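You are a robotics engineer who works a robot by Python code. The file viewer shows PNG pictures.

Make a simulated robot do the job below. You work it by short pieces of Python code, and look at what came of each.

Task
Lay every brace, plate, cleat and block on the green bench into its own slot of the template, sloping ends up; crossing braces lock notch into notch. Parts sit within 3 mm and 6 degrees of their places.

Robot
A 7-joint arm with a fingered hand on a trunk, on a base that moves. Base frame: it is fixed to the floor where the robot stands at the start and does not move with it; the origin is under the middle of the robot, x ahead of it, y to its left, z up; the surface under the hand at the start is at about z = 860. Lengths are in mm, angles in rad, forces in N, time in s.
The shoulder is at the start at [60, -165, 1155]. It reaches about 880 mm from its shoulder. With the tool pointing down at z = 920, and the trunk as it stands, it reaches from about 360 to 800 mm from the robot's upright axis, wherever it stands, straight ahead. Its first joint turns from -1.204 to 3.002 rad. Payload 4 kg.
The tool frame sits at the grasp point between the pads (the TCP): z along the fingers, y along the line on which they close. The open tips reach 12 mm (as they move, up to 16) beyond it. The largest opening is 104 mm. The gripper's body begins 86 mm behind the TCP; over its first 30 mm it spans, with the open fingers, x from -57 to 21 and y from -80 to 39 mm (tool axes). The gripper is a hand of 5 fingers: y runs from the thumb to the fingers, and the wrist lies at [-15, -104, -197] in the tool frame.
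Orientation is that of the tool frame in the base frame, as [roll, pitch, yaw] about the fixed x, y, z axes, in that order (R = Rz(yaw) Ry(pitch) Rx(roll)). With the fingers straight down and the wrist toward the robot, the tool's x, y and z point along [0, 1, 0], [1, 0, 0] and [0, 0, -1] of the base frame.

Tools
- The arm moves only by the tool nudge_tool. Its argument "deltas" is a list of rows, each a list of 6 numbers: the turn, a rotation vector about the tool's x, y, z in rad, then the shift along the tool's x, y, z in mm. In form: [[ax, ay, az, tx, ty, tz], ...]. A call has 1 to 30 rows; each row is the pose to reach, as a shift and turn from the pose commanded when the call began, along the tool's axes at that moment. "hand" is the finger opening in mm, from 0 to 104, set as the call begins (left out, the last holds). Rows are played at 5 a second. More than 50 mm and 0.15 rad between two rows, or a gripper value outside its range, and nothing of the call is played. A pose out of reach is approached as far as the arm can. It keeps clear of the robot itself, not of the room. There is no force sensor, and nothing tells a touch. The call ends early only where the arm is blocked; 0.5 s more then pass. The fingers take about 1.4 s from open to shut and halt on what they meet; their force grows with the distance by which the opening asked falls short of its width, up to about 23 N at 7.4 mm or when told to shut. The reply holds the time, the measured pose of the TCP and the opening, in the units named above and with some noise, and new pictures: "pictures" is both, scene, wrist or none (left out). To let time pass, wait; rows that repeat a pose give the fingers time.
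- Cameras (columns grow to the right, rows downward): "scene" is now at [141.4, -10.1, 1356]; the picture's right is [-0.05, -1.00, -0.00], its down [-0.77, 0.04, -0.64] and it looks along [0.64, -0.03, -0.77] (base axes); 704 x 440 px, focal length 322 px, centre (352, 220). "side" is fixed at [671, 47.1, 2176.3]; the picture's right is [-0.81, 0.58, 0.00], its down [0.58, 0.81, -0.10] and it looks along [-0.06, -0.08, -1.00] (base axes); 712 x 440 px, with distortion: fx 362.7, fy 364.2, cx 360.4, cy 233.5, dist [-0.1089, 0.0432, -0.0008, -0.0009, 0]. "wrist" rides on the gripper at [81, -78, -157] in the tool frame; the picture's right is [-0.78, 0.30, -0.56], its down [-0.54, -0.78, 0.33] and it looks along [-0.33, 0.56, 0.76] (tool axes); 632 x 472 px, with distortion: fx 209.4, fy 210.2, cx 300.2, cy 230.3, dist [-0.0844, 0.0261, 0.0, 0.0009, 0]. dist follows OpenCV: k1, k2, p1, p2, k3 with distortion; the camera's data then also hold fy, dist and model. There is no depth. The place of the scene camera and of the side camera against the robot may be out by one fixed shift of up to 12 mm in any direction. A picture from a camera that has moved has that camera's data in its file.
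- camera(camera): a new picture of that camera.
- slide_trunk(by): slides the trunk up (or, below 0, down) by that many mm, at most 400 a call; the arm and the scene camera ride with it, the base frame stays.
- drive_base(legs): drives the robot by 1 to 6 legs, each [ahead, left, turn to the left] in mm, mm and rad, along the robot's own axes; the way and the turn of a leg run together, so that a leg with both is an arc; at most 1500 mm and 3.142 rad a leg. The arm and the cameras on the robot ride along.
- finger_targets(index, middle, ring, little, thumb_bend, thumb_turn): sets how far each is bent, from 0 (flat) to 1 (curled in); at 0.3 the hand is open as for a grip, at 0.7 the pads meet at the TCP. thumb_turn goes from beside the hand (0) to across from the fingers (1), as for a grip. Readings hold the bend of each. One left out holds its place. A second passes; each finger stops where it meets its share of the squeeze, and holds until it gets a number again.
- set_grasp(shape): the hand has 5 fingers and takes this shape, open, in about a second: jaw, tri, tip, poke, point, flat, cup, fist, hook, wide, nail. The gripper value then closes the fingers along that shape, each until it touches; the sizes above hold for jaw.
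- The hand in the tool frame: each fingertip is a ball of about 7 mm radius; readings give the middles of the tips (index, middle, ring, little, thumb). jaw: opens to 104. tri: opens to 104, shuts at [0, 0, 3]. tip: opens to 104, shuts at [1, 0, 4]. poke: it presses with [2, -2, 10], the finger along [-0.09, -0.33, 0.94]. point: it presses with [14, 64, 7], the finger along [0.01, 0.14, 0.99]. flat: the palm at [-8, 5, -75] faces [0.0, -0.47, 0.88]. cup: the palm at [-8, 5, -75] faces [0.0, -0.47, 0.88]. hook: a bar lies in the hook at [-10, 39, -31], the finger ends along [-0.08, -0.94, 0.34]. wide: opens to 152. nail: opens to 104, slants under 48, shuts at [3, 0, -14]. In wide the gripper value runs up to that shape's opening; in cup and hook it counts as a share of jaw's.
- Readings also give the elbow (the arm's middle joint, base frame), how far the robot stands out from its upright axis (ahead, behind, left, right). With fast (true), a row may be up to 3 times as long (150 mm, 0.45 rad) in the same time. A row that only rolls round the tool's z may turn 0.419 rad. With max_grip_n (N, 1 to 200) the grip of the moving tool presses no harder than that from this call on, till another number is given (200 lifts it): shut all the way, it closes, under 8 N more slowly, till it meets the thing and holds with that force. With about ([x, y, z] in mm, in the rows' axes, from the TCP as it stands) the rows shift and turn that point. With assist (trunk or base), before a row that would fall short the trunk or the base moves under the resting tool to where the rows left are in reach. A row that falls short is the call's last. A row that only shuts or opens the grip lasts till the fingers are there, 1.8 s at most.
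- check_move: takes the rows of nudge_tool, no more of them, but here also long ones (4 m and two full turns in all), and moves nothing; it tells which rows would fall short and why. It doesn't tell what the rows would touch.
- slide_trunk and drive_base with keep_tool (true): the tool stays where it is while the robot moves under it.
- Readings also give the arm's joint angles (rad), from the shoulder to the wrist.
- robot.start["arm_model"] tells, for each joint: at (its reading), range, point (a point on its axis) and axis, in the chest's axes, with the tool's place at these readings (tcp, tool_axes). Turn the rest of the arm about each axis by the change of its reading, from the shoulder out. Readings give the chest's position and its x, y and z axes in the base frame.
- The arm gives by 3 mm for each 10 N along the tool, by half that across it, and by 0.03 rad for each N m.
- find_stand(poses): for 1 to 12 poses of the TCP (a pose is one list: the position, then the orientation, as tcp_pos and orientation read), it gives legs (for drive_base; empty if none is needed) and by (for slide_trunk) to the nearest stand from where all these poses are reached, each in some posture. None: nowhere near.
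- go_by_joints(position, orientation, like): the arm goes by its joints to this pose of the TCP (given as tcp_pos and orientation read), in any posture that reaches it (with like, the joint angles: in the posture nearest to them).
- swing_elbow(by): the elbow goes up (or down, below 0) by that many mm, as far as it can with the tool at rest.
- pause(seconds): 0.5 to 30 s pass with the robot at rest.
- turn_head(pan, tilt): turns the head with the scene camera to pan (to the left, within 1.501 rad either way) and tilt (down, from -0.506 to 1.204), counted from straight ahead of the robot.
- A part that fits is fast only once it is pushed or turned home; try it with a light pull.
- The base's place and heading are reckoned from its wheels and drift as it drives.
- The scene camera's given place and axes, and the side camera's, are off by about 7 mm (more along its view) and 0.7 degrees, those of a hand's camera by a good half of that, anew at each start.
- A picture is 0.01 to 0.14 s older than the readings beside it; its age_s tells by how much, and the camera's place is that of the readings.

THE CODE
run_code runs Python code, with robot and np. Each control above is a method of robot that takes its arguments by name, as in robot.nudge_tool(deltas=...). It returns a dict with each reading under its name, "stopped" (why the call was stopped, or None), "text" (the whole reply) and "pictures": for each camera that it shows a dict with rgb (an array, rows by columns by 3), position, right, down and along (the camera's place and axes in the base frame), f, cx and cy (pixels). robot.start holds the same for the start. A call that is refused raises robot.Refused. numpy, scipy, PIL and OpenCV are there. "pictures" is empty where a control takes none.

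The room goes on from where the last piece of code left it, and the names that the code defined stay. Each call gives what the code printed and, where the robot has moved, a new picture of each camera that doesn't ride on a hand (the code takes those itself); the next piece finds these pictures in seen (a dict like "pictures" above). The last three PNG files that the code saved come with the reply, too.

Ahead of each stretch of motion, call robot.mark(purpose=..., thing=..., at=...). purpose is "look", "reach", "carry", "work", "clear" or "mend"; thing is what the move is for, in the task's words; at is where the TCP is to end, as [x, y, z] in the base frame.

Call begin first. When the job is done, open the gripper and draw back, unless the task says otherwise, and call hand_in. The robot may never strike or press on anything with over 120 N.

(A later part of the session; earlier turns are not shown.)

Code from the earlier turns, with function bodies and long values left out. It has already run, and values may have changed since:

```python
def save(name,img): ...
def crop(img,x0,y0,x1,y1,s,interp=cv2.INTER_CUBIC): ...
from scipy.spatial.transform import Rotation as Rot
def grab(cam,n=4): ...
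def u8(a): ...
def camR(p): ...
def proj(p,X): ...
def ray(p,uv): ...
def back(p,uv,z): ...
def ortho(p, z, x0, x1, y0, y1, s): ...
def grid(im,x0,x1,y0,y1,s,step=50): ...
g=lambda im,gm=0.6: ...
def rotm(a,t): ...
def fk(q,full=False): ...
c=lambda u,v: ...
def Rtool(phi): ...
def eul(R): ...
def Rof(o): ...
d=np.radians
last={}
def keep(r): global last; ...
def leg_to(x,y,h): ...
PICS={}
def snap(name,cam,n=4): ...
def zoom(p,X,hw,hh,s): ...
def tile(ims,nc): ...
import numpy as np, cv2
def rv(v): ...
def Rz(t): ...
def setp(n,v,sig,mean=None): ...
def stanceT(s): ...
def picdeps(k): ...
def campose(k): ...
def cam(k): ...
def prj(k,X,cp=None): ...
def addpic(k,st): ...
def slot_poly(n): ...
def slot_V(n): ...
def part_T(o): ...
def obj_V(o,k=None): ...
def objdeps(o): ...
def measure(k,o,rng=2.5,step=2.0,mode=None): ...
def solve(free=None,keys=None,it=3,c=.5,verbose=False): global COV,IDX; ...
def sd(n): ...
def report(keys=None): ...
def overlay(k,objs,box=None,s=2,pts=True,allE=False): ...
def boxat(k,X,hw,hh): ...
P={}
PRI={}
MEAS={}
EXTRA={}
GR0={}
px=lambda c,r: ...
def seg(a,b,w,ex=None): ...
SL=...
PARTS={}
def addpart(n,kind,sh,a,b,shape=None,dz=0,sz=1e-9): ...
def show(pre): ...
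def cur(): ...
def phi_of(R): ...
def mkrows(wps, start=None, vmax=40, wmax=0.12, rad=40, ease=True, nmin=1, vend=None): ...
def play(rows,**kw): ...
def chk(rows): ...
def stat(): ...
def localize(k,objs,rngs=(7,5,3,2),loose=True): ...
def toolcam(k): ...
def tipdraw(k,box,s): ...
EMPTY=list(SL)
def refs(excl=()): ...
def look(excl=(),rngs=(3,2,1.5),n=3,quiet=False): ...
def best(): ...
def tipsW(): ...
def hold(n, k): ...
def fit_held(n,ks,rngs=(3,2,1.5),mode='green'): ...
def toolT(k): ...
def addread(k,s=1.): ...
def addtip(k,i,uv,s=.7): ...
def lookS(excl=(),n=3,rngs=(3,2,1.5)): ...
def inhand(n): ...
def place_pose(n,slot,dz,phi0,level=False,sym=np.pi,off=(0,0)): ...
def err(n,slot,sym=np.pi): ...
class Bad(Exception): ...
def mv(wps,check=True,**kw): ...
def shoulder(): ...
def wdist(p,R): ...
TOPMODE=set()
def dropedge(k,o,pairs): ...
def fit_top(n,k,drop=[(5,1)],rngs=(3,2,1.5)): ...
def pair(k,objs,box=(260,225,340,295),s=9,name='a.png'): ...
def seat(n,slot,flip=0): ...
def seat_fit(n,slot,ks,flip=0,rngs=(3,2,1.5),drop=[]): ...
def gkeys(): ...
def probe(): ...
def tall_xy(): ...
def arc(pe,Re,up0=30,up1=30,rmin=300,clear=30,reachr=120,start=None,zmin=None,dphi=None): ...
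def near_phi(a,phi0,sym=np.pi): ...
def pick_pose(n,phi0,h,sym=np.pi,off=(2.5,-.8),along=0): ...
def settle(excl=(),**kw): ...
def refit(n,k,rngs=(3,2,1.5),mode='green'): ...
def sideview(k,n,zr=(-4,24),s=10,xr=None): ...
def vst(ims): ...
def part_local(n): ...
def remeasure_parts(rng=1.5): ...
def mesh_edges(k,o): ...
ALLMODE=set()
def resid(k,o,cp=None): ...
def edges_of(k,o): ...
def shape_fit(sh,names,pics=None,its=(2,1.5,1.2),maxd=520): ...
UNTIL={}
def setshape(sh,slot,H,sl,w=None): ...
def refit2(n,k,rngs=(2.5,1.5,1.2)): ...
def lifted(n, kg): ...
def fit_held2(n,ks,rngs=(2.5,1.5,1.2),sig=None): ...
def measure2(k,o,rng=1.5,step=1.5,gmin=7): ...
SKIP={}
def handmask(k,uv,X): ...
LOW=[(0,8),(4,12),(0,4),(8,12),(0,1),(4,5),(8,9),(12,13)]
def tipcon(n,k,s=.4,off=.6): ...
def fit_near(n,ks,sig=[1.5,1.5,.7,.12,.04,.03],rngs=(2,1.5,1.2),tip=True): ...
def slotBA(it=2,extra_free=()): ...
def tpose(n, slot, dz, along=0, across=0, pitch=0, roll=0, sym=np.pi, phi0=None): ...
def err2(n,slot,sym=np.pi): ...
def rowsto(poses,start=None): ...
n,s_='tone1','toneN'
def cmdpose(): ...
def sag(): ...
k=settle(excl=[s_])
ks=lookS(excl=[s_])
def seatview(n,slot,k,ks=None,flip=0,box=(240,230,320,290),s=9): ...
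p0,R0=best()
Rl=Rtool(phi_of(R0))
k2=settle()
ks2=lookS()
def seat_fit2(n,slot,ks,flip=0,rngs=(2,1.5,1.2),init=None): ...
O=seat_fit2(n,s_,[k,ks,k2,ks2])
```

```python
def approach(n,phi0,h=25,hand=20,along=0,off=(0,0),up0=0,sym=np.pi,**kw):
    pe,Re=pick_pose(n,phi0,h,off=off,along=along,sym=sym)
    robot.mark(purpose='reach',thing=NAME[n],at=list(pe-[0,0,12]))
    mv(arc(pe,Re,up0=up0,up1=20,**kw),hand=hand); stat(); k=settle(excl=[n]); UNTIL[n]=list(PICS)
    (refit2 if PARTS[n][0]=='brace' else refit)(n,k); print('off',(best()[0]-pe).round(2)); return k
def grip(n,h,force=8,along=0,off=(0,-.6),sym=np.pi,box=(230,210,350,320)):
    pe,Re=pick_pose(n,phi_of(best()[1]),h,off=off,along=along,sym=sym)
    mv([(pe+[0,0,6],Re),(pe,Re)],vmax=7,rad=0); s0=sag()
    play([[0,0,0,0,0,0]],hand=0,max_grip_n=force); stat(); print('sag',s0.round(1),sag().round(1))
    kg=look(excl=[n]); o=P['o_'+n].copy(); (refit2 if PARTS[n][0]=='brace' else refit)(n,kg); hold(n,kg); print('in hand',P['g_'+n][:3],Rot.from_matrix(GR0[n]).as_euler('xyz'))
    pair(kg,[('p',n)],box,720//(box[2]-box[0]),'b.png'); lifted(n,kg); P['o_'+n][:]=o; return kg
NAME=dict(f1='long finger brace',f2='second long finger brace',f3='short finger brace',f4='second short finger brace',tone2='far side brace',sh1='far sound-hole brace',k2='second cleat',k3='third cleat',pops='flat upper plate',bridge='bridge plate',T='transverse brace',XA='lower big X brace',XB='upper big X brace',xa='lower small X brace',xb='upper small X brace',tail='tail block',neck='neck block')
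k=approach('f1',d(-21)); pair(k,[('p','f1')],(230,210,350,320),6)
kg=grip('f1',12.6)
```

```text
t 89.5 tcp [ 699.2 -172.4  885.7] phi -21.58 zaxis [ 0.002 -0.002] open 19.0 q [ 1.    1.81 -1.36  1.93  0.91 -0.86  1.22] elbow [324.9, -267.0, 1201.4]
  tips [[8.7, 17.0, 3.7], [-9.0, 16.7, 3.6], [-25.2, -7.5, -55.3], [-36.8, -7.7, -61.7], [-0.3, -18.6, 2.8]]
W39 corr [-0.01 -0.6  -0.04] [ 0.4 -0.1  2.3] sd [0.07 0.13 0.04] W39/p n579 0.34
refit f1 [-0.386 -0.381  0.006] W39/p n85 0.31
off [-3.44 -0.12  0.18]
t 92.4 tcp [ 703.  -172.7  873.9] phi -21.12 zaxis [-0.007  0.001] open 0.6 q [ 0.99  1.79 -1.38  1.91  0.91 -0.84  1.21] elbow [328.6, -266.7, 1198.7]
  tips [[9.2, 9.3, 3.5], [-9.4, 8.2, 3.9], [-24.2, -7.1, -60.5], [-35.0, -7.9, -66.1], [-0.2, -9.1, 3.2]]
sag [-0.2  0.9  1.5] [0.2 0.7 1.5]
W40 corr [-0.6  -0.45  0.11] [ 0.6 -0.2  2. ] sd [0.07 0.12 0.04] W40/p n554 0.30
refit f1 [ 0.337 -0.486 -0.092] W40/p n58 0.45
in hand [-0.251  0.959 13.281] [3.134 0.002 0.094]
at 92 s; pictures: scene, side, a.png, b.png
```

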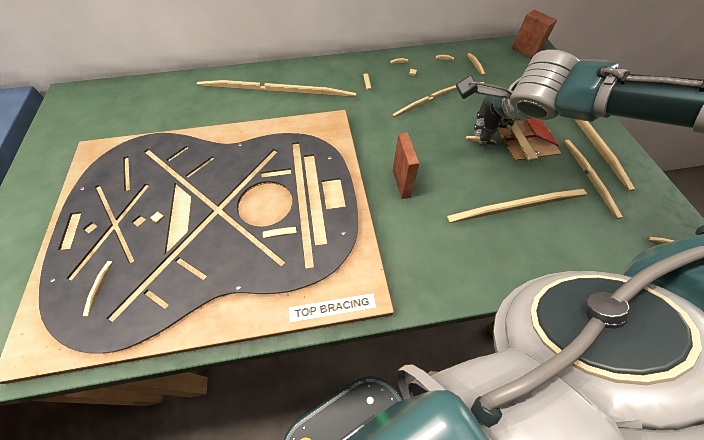

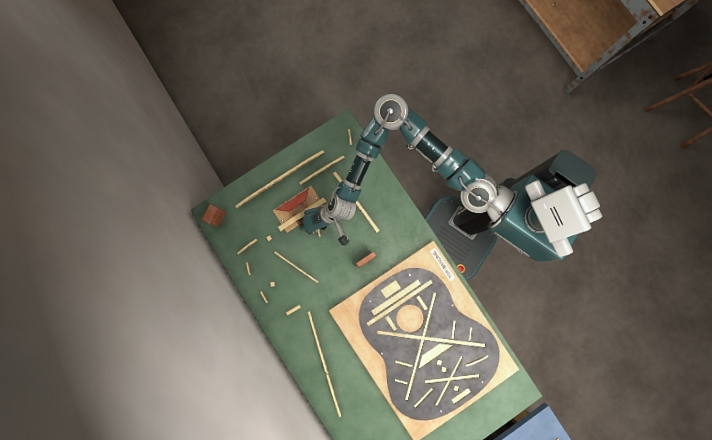

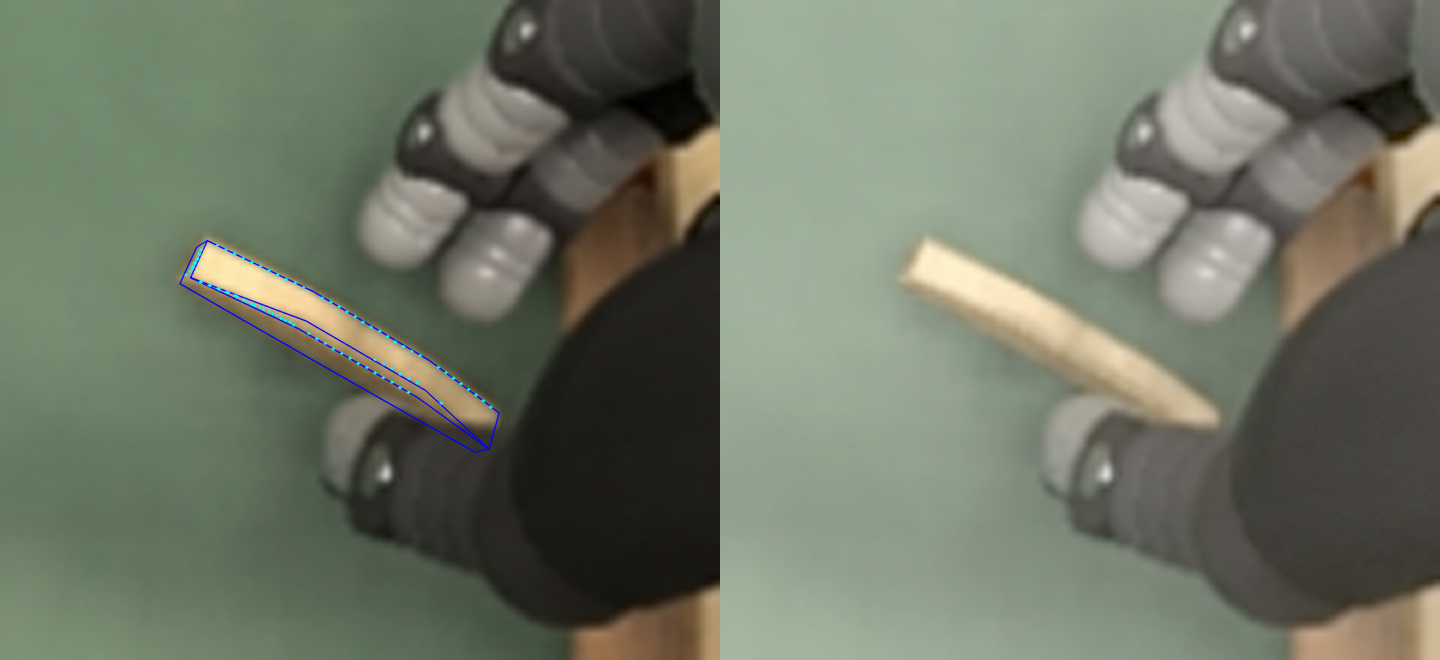

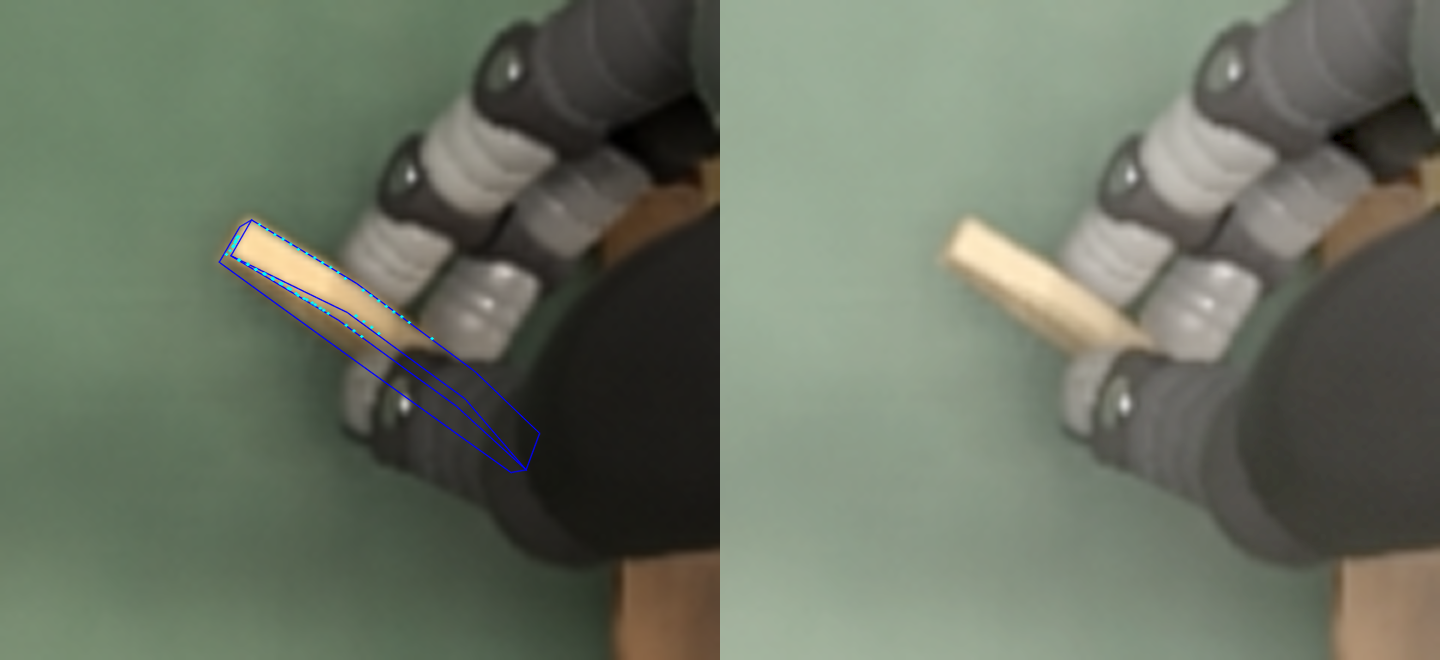

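```python
n,s_='f1','flF'
robot.mark(purpose='carry',thing=NAME[n],at=[*P['s_'+s_][:2],895])
play([[0,0,0,0,0,-z] for z in(4,11,20,28)]); stat()
k=look(); tipcon(n,k); fit_held2(n,[k],sig=[1.5,1.5,.7,.1,.04,.05]); EXTRA.pop(('tipcon',n))
pair(k,[('g',n)],(250,230,330,290),9)
```

```text
t 93.7 tcp [ 702.5 -173.6  900.8] phi -21.12 zaxis [-0.007  0.   ] open 0.4 q [ 1.1   1.81 -1.4   1.92  0.96 -0.9   1.14] elbow [319.4, -267.3, 1200.6]
  tips [[9.2, 9.3, 3.5], [-7.2, 7.8, 3.9], [-24.7, -4.0, -66.0], [-36.7, -6.1, -70.0], [-0.2, -9.1, 3.2]]
W41 corr [-1.13 -0.78 -0.77] [0.2 0.6 2.1] sd [0.06 0.12 0.04] W41/p n646 0.28
in hand [-0.16  0.2  12.91] rot [41. -5. 90.] sd [0.38 0.43 0.49] [34. 35. 18.] W41/g n71 0.31
at 94 s; pictures: scene, side, a.png
```

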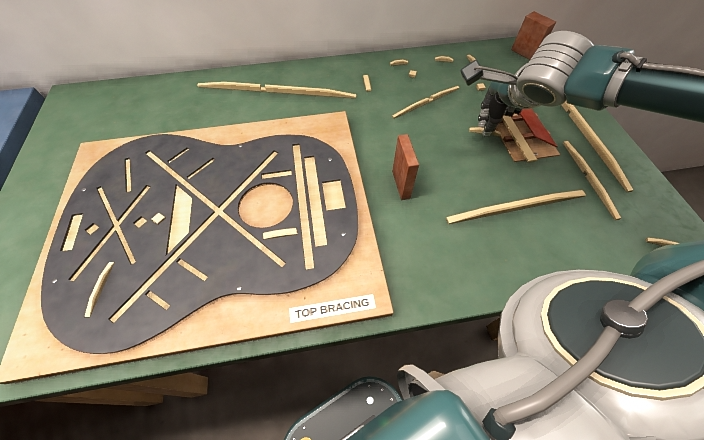

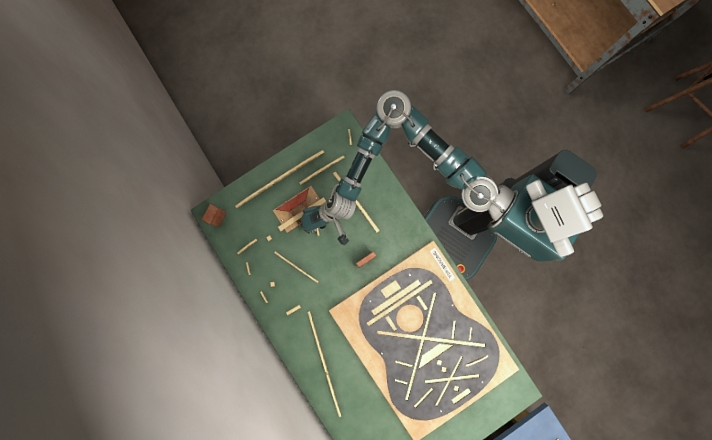

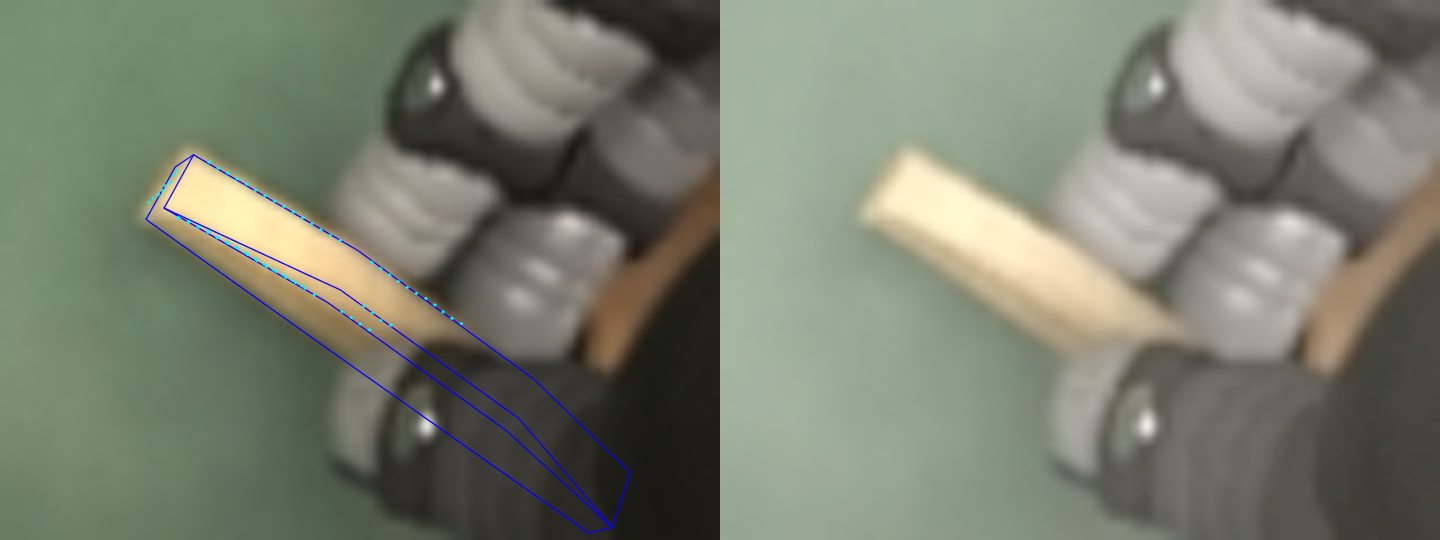

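```python
def viewboth(n,slot,k,ks,box=(250,230,330,290),s=9):
    pair(k,[('g',n),('s',slot)],box,s); L=P['s_'+slot][3]; h=int(max(25,L*.3+8)); pair(ks,[('g',n),('s',slot)],boxat(ks,[*P['s_'+slot][:2],888],h,h),max(2,350//h),'c.png')
def check(n,slot,sig=[.5,.5,.3,.04,.015,.01],rngs=(1.5,1.2),scene=True,**kw):
    k=settle(excl=[slot]); ks=lookS(excl=[slot]); fit_near(n,[k,ks] if scene else [k],rngs=rngs,sig=sig); e=err2(n,slot); viewboth(n,slot,k,ks,**kw); return k,ks,e
PIT=.14
pe,Re=tpose(n,s_,13.5,-.5,0,PIT,.03,phi0=d(39))
mv(arc(pe,Re,up0=0,up1=20)); stat(); k,ks,e=check(n,s_,sig=[1.5,1.5,.7,.1,.04,.04],rngs=(2.5,1.5,1.2))
```

```text
t 98.7 tcp [735.5 400.5 906.4] phi 44.19 zaxis [ 0.092 -0.096] open 0.4 q [ 1.27  0.51 -1.34  1.62  0.81 -1.22  0.67] elbow [576.3, 27.3, 1082.1]
  tips [[9.2, 9.3, 3.5], [-7.2, 7.8, 3.9], [-24.7, -4.0, -66.0], [-36.7, -6.1, -70.0], [-0.2, -9.1, 3.2]]
W42 corr [ 0.51 -0.5  -0.9 ] [-0.7 -0.   0.4] sd [0.02 0.02 0.03] W42/p n127 0.18; W42/s n1524 0.17
in hand [ 0.3   0.23 12.58] rot [ 57. -22.  94.] sd [0.29 0.39 0.37] [31. 20. 15.] W42/g n72 0.26; S22/g n51 0.34
ERR along -2.05 across 2.71 (ends +2.88/-2.54) h 12.65 (ends 7.72/17.57) yaw 5.3 pitch 156 roll 42
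at 99 s; pictures: scene, side, a.png, c.png
```

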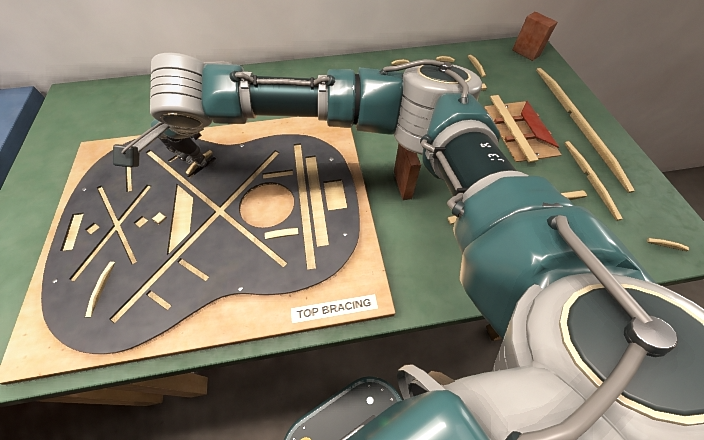

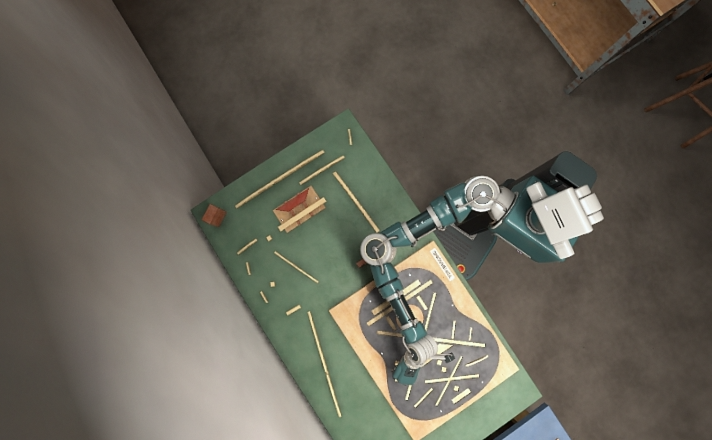

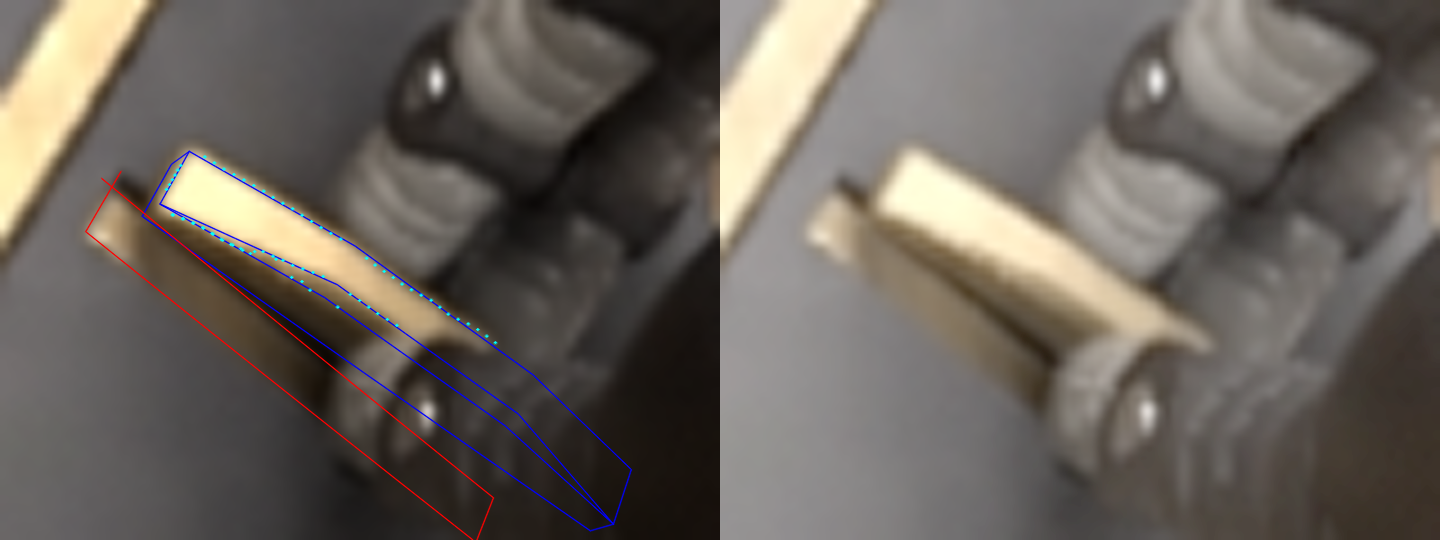

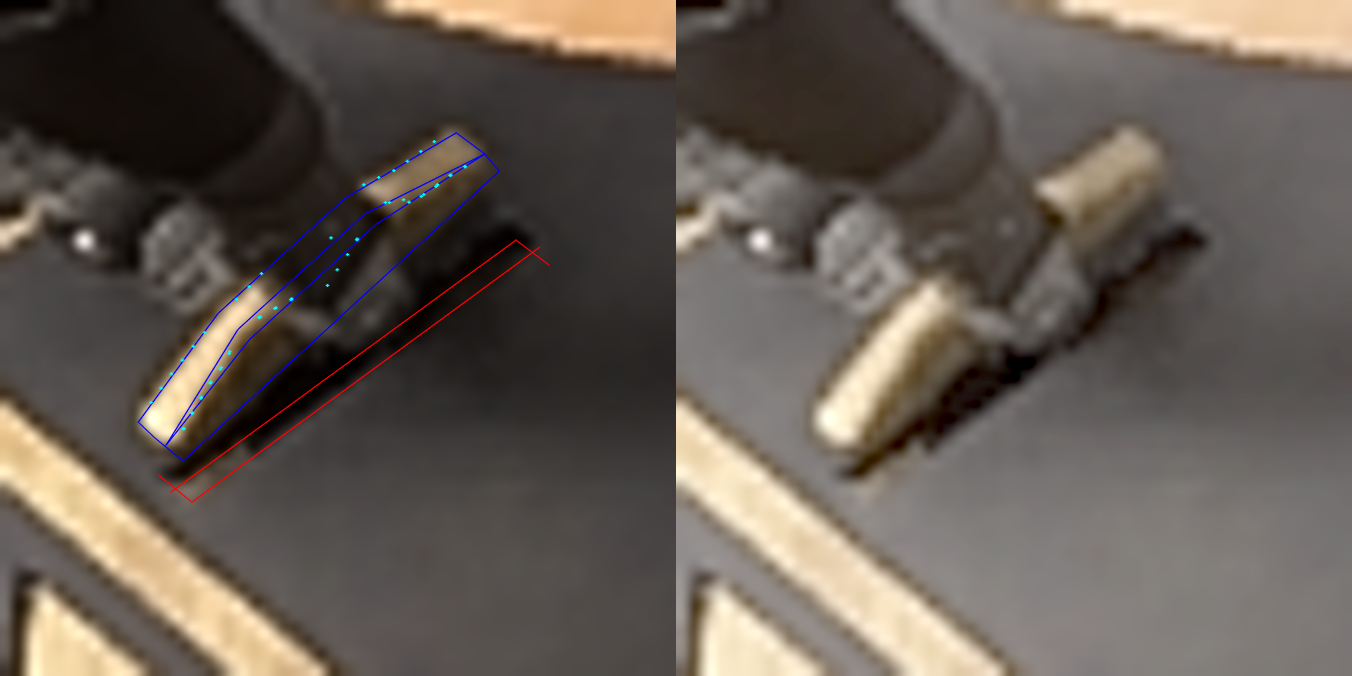

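```python
mv([tpose(n,s_,9.5,-.3,0,PIT,.04)],vmax=4,wmax=.04); k,ks,e=check(n,s_)
```

```text
W43 corr [-1.29 -0.21 -0.86] [1.3 1.2 0.5] sd [0.02 0.02 0.03] W43/p n116 0.15; W43/s n1598 0.18
in hand [ 0.33  0.08 12.57] rot [ 60. -23.  93.] sd [0.2  0.24 0.24] [23. 10.  7.] W43/g n70 0.30; S23/g n50 0.24
ERR along -0.01 across -0.64 (ends +-0.50/--0.77) h 9.07 (ends 4.51/13.63) yaw 4.3 pitch 144 roll 44
at 101 s; pictures: scene, side, a.png, c.png
```

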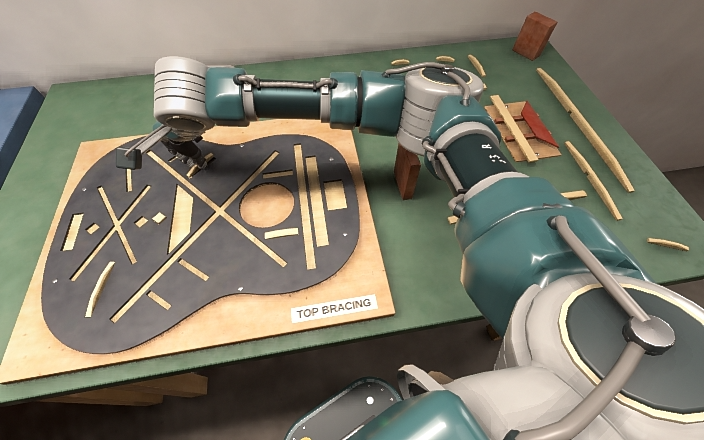

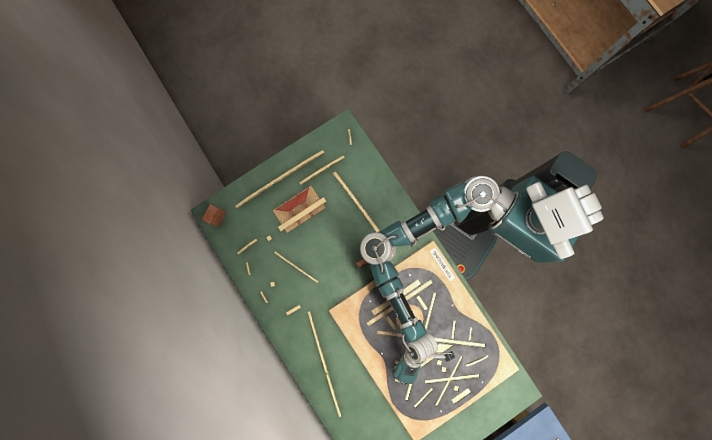

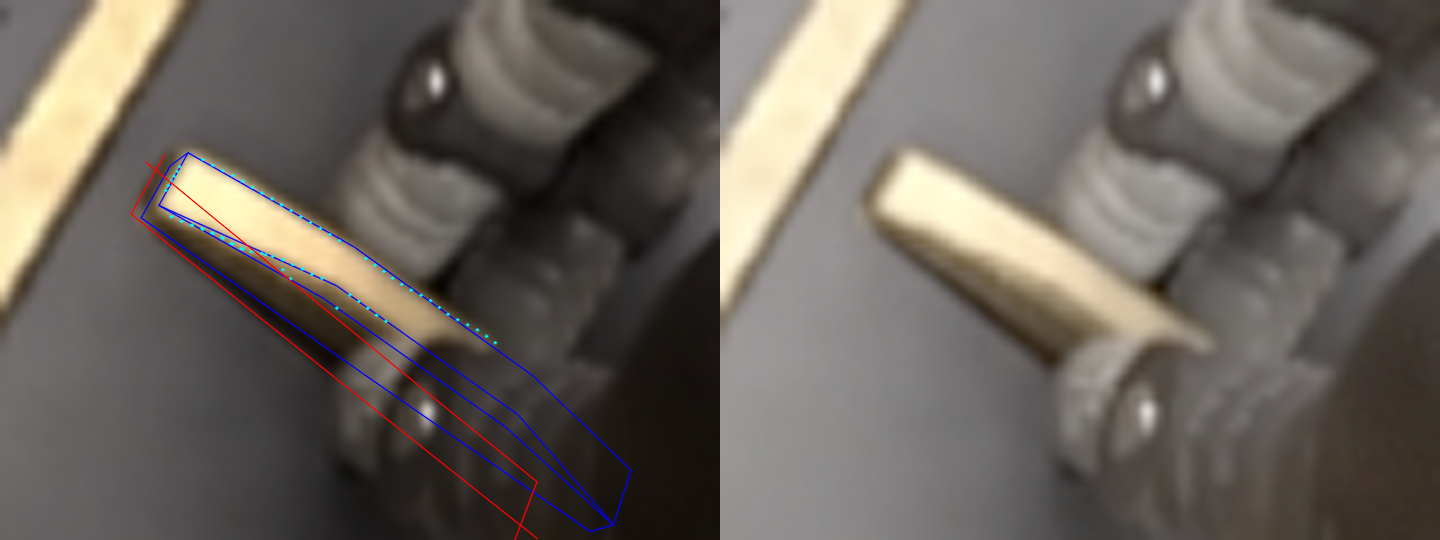

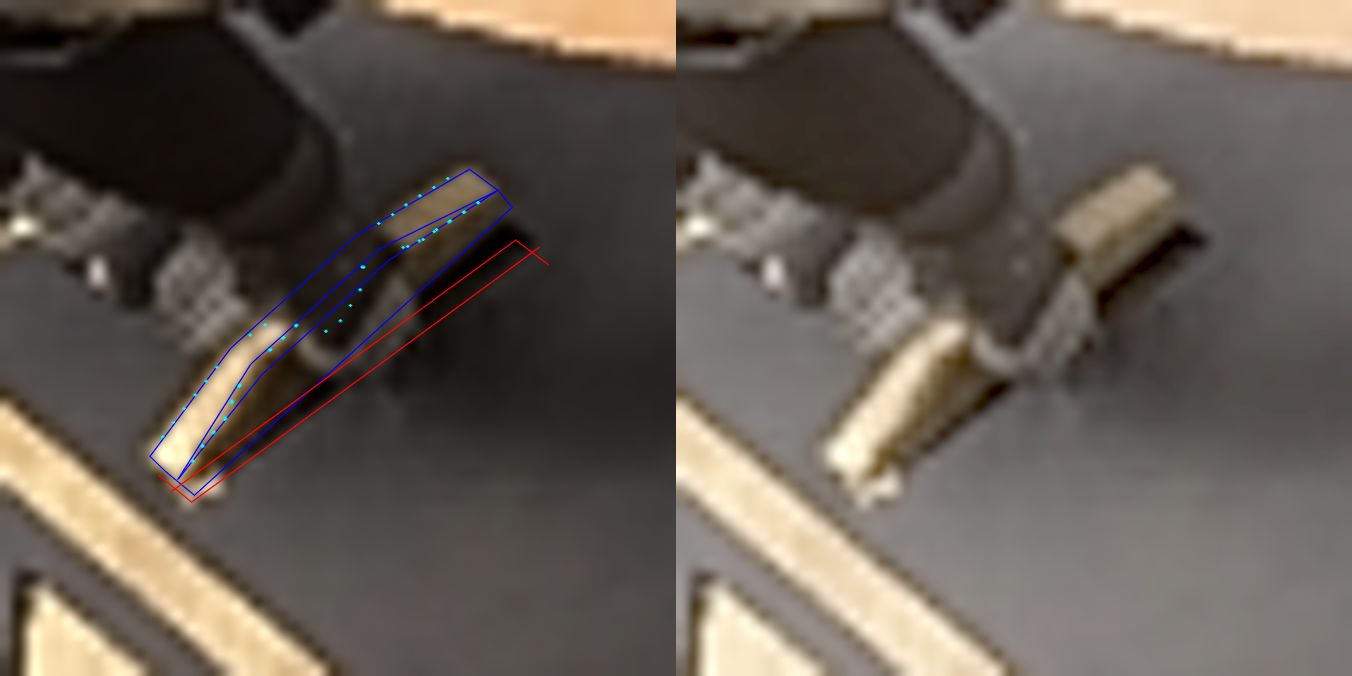

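```python
def centreline():
    Q=np.array([P['s_'+a][:2] for a in('neck','pops','T','bridge','c3','c2','c1','tail')]); c=Q.mean(0); u=np.linalg.svd(Q-c)[2][0]; return c,u*np.sign(u[1])
c_,u_=centreline(); nv=np.array([u_[1],-u_[0]]); au=np.arctan2(u_[1],u_[0])
for a,b in(('flN','flF'),('fsN','fsF'),('toneN','toneF'),('shN','shF'),('X2','X1'),('x2','x1')):
    m=P['s_'+a][:2]-2*((P['s_'+a][:2]-c_)@nv)*nv; print(b,(Rz(P['s_'+b][2])[:2,:2].T@(m-P['s_'+b][:2])).round(2),round(((2*au-P['s_'+a][2]-P['s_'+b][2]+np.pi/2)%np.pi-np.pi/2)*1e3,1))
NOM=dict(X1=(390.7,9.2),X2=(390.7,11.6),x1=(196,7.6),x2=(196,9.6),T=(276.7,13.6),pops=(200.6,19.6),neck=(64.6,34.6),tail=(72.6,18.6),shF=(56.6,12.6),shN=(56.6,12.6),toneF=(88.6,8.6),toneN=(88.6,8.6),fsF=(46.6,7.6),fsN=(46.6,7.6),flF=(62.6,7.6),flN=(62.6,7.6),c1=(16.6,16.6),c2=(16.6,16.6),c3=(16.6,16.6))
for a,v in NOM.items(): PRI['s_'+a][0][3:5]=v; PRI['s_'+a][1][3:5]=[.3 if a[0] in'Xx' else .1,.05]
setp('axis',[*c_,au],[1e-9,1e-9,.01]); PRI['axis'][1][0]=1
def symf(a,b):
    def f():
        c=P['axis'][:2]; t=P['axis'][2]; nv=np.array([np.sin(t),-np.cos(t)]); m=P['s_'+a][:2]-2*((P['s_'+a][:2]-c)@nv)*nv
        return np.r_[(m-P['s_'+b][:2])/.08,((2*t-P['s_'+a][2]-P['s_'+b][2]+np.pi/2)%np.pi-np.pi/2)/.001]
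    return f
for a,b in(('flN','flF'),('fsN','fsF'),('toneN','toneF'),('shN','shF'),('X2','X1'),('x2','x1'),*[(q,q) for q in('neck','pops','T','bridge','tail')]): EXTRA[('sym',a)]=(list({'s_'+a,'s_'+b})+['axis'],symf(a,b))
for q in('c1','c2','c3'):
    EXTRA[('sym',q)]=(['s_'+q,'axis'],(lambda q:lambda:np.r_[((P['s_'+q][:2]-P['axis'][:2])@[np.sin(P['axis'][2]),-np.cos(P['axis'][2])])/.05,((P['s_'+q][2]-P['axis'][2])%(np.pi/2)-np.pi/4)/.002])(q))
old={a:P['s_'+a].copy() for a in SL}; slotBA(extra_free=['axis','tz'])
print(P['tz'],{a:(P['s_'+a]-old[a])[:2].round(2).tolist() for a in SL}); err2(n,s_)
```

```text
flF [ 0.14 -0.07] -0.2
fsF [-0.1  -0.06] 3.0
toneF [0.28 0.08] 0.3
shF [0.25 0.07] 3.6
X1 [0.05 0.04] 0.3
x1 [-0.01 -0.15] -0.7
[879.597   3.991] {'X1': [0.07, 0.08], 'X2': [0.02, 0.13], 'x1': [0.12, 0.19], 'x2': [0.07, 0.1], 'T': [0.08, 0.04], 'pops': [0.07, 0.02], 'neck': [-0.02, 0.03], 'tail': [0.22, 0.27], 'shF': [0.06, -0.0], 'shN': [0.1, 0.26], 'toneF': [0.07, 0.07], 'toneN': [-0.07, 0.2], 'fsF': [0.06, 0.11], 'flF': [0.16, -0.07], 'fsN': [0.05, 0.13], 'flN': [0.05, 0.12], 'bridge': [0.08, 0.1], 'c1': [0.13, 0.23], 'c2': [0.05, 0.11], 'c3': [0.08, 0.1]}
ERR along 0.15 across -0.64 (ends +-0.49/--0.78) h 9.16 (ends 4.64/13.68) yaw 4.6 pitch 144 roll 44
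at 101 s; pictures: none, as the robot has not moved
```

```python
play(rowsto([tpose(n,s_,9.1,-.3,0,PIT,.044),tpose(n,s_,7.8,-.3,0,PIT,.044),tpose(n,s_,6.4,-.2,0,PIT,.044)]))
k,ks,e=check(n,s_,sig=[.5,.5,.3,.04,.04,.015]); print(sag())
```

```text
W44 corr [-1.34 -1.03 -0.17] [ 1.4 -0.2 -1.2] sd [0.02 0.02 0.02] W44/p n113 0.18; W44/s n1577 0.15
in hand [ 0.56 -0.17 12.81] rot [ 56. -15.  95.] sd [0.23 0.25 0.24] [24. 16. 10.] W44/g n65 0.19; S24/g n45 0.30
ERR along -0.67 across -1.03 (ends +-1.08/--0.99) h 6.88 (ends 2.69/11.07) yaw -1.5 pitch 134 roll 40
[-1.174 -0.771  0.247]
at 102 s; pictures: scene, side, a.png, c.png
```

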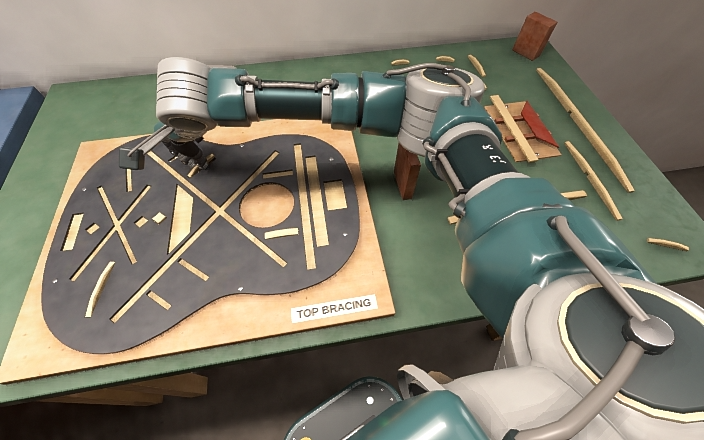

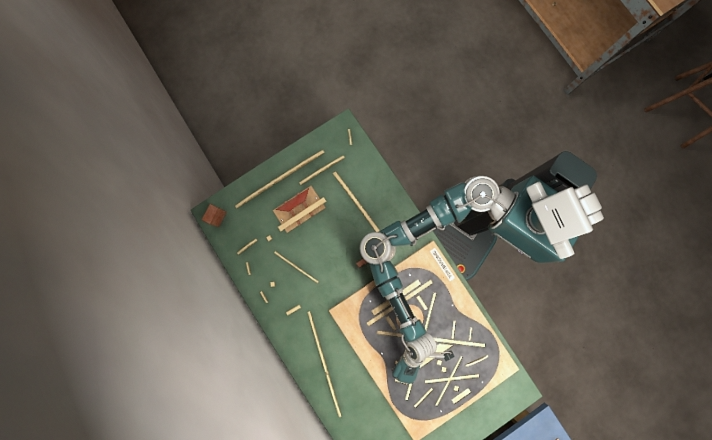

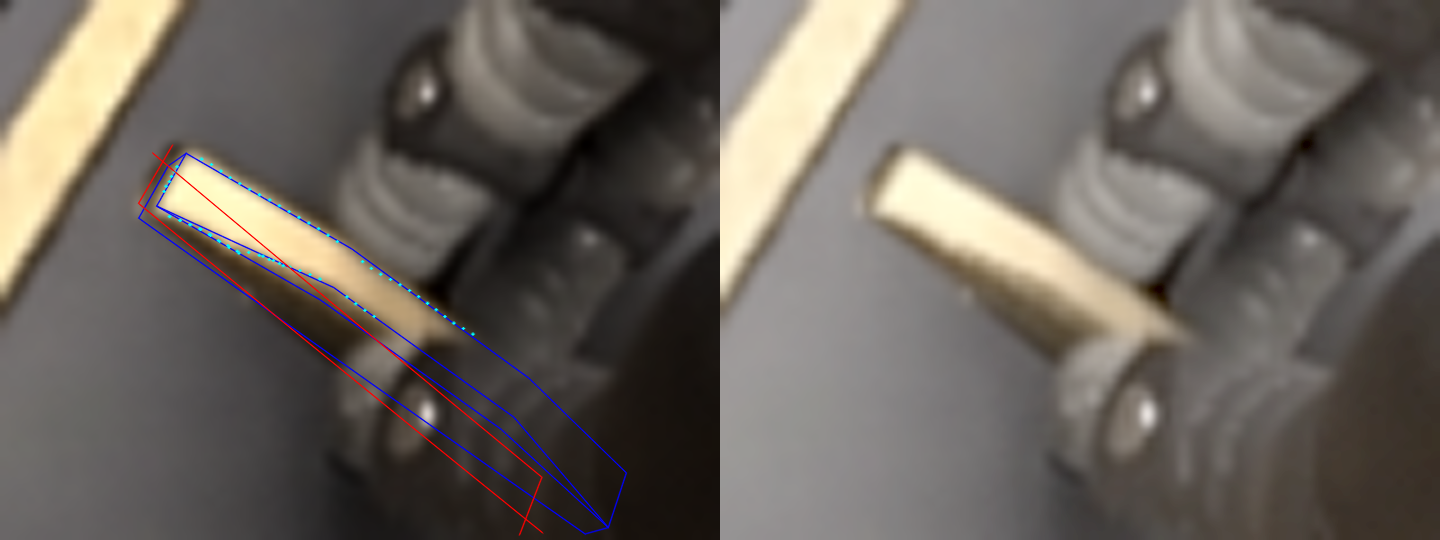

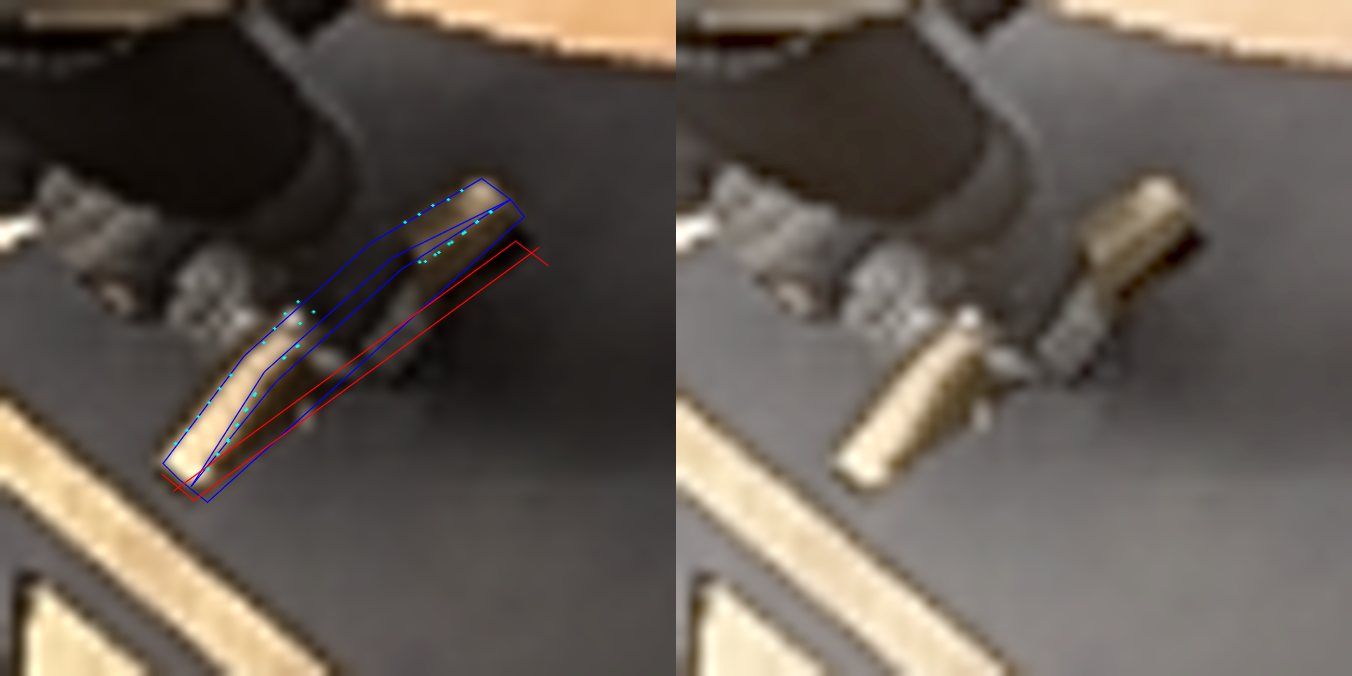

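```python
play(rowsto([tpose(n,s_,6.8,0,-.5,PIT-.003,.04),tpose(n,s_,6.6,.5,-.1,PIT-.003,.04)]))
k,ks,e=check(n,s_,sig=[.5,.5,.3,.04,.04,.015]); print(sag())
```

```text
W45 corr [-0.21 -2.07 -0.25] [-0.5 -1.8 -1.2] sd [0.02 0.02 0.03] W45/p n110 0.19; W45/s n1617 0.16
in hand [ 0.28 -0.72 12.94] rot [ 86. -28.  85.] sd [0.23 0.25 0.24] [23. 16. 10.] W45/g n65 0.20; S25/g n50 0.37
ERR along 0.40 across -0.69 (ends +-1.08/--0.30) h 6.65 (ends 2.00/11.30) yaw -12.5 pitch 149 roll 70
[ 0.159 -0.986  0.548]
at 104 s; pictures: scene, side, a.png, c.png
```

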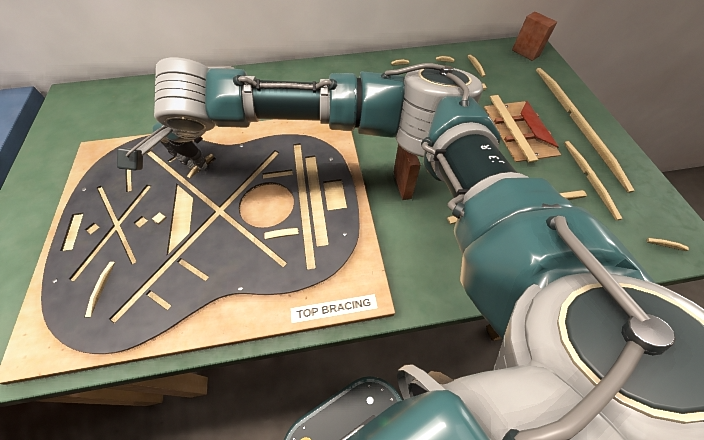

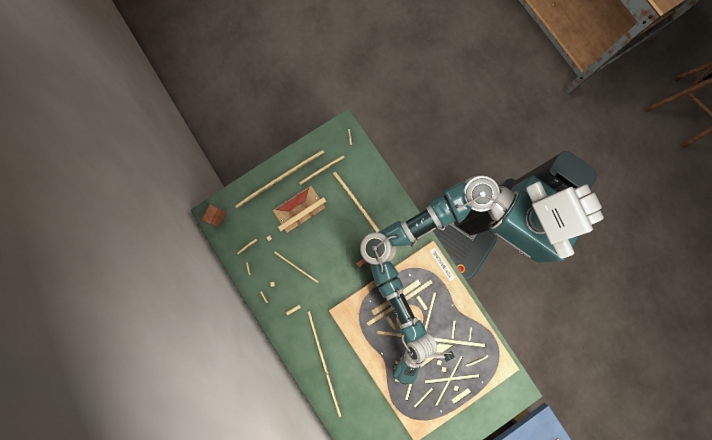

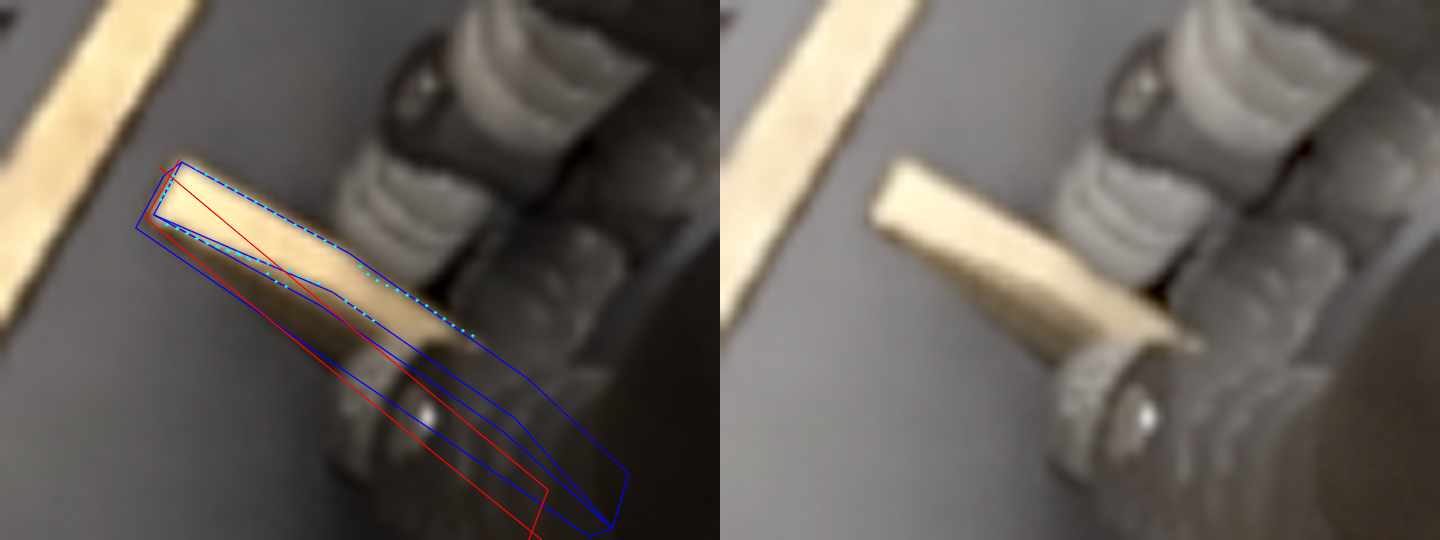

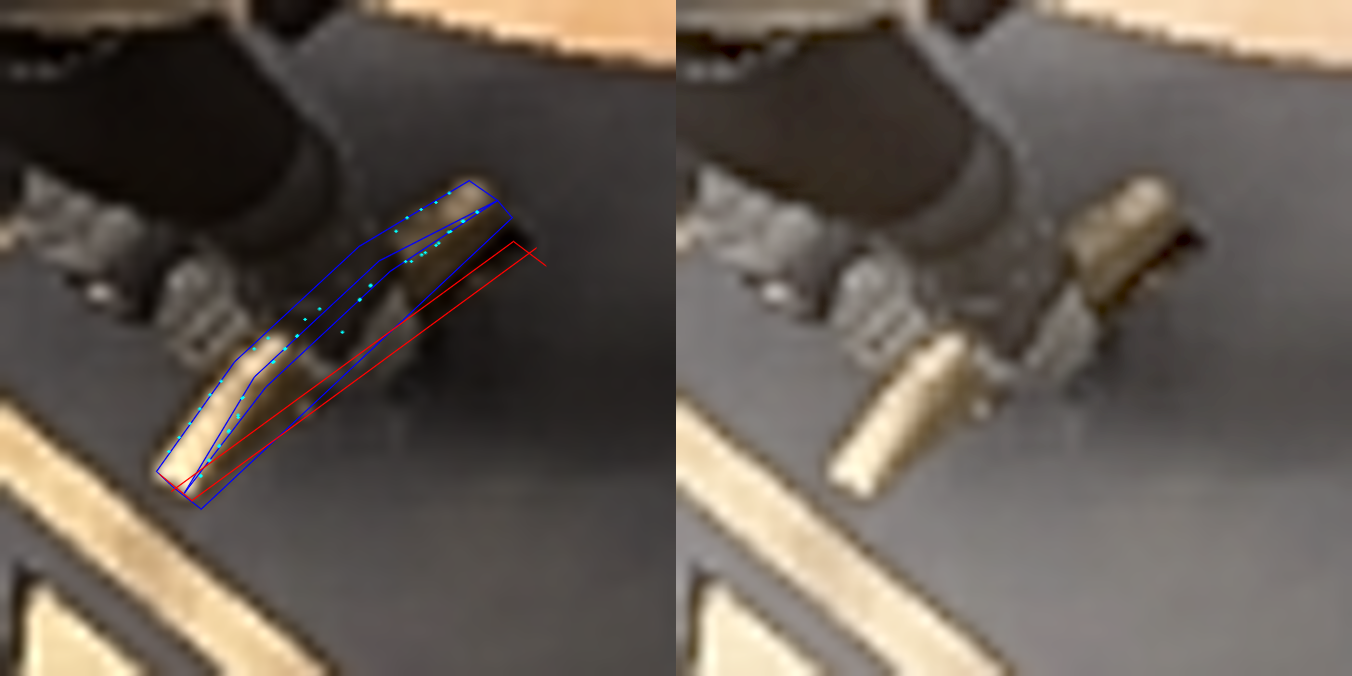

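```python
def release(n,slot,hand,**kw):
    robot.mark(purpose='clear',thing=NAME[n],at=list(best()[0]+[0,0,40]))
    play([[0,0,0,0,0,0]],hand=hand); stat()
    k=settle(excl=[slot]); ks=lookS(excl=[slot]); seatview(n,slot,k,ks,**kw); seat_fit2(n,slot,[k,ks],flip=kw.get('flip',0)); return k,ks
k,ks=release(n,s_,10,box=(250,230,330,290))
```

```text
t 105.0 tcp [731.9 400.9 899.5] phi 44.56 zaxis [ 0.085 -0.082] open 10.9 q [ 1.25  0.52 -1.34  1.63  0.81 -1.2   0.67] elbow [582.1, 23.2, 1077.8]
  tips [[9.2, 14.4, 4.2], [-8.9, 12.5, 4.8], [-24.7, -4.0, -66.0], [-36.6, -5.8, -70.4], [0.5, -14.7, 2.5]]
W46 corr [-0.15 -2.09 -0.22] [-0.6 -1.6 -1.3] sd [0.02 0.02 0.03] W46/p n112 0.19; W46/s n1538 0.15
SEAT f1 along 0.00 across -0.65 dz 0.72 (ends 0.62 0.81) yaw -7 roll -64 sd dz 0.60 end 0.66 W46/p n70 0.14; S26/p n47 0.25
at 106 s; pictures: scene, side, a.png, c.png
```

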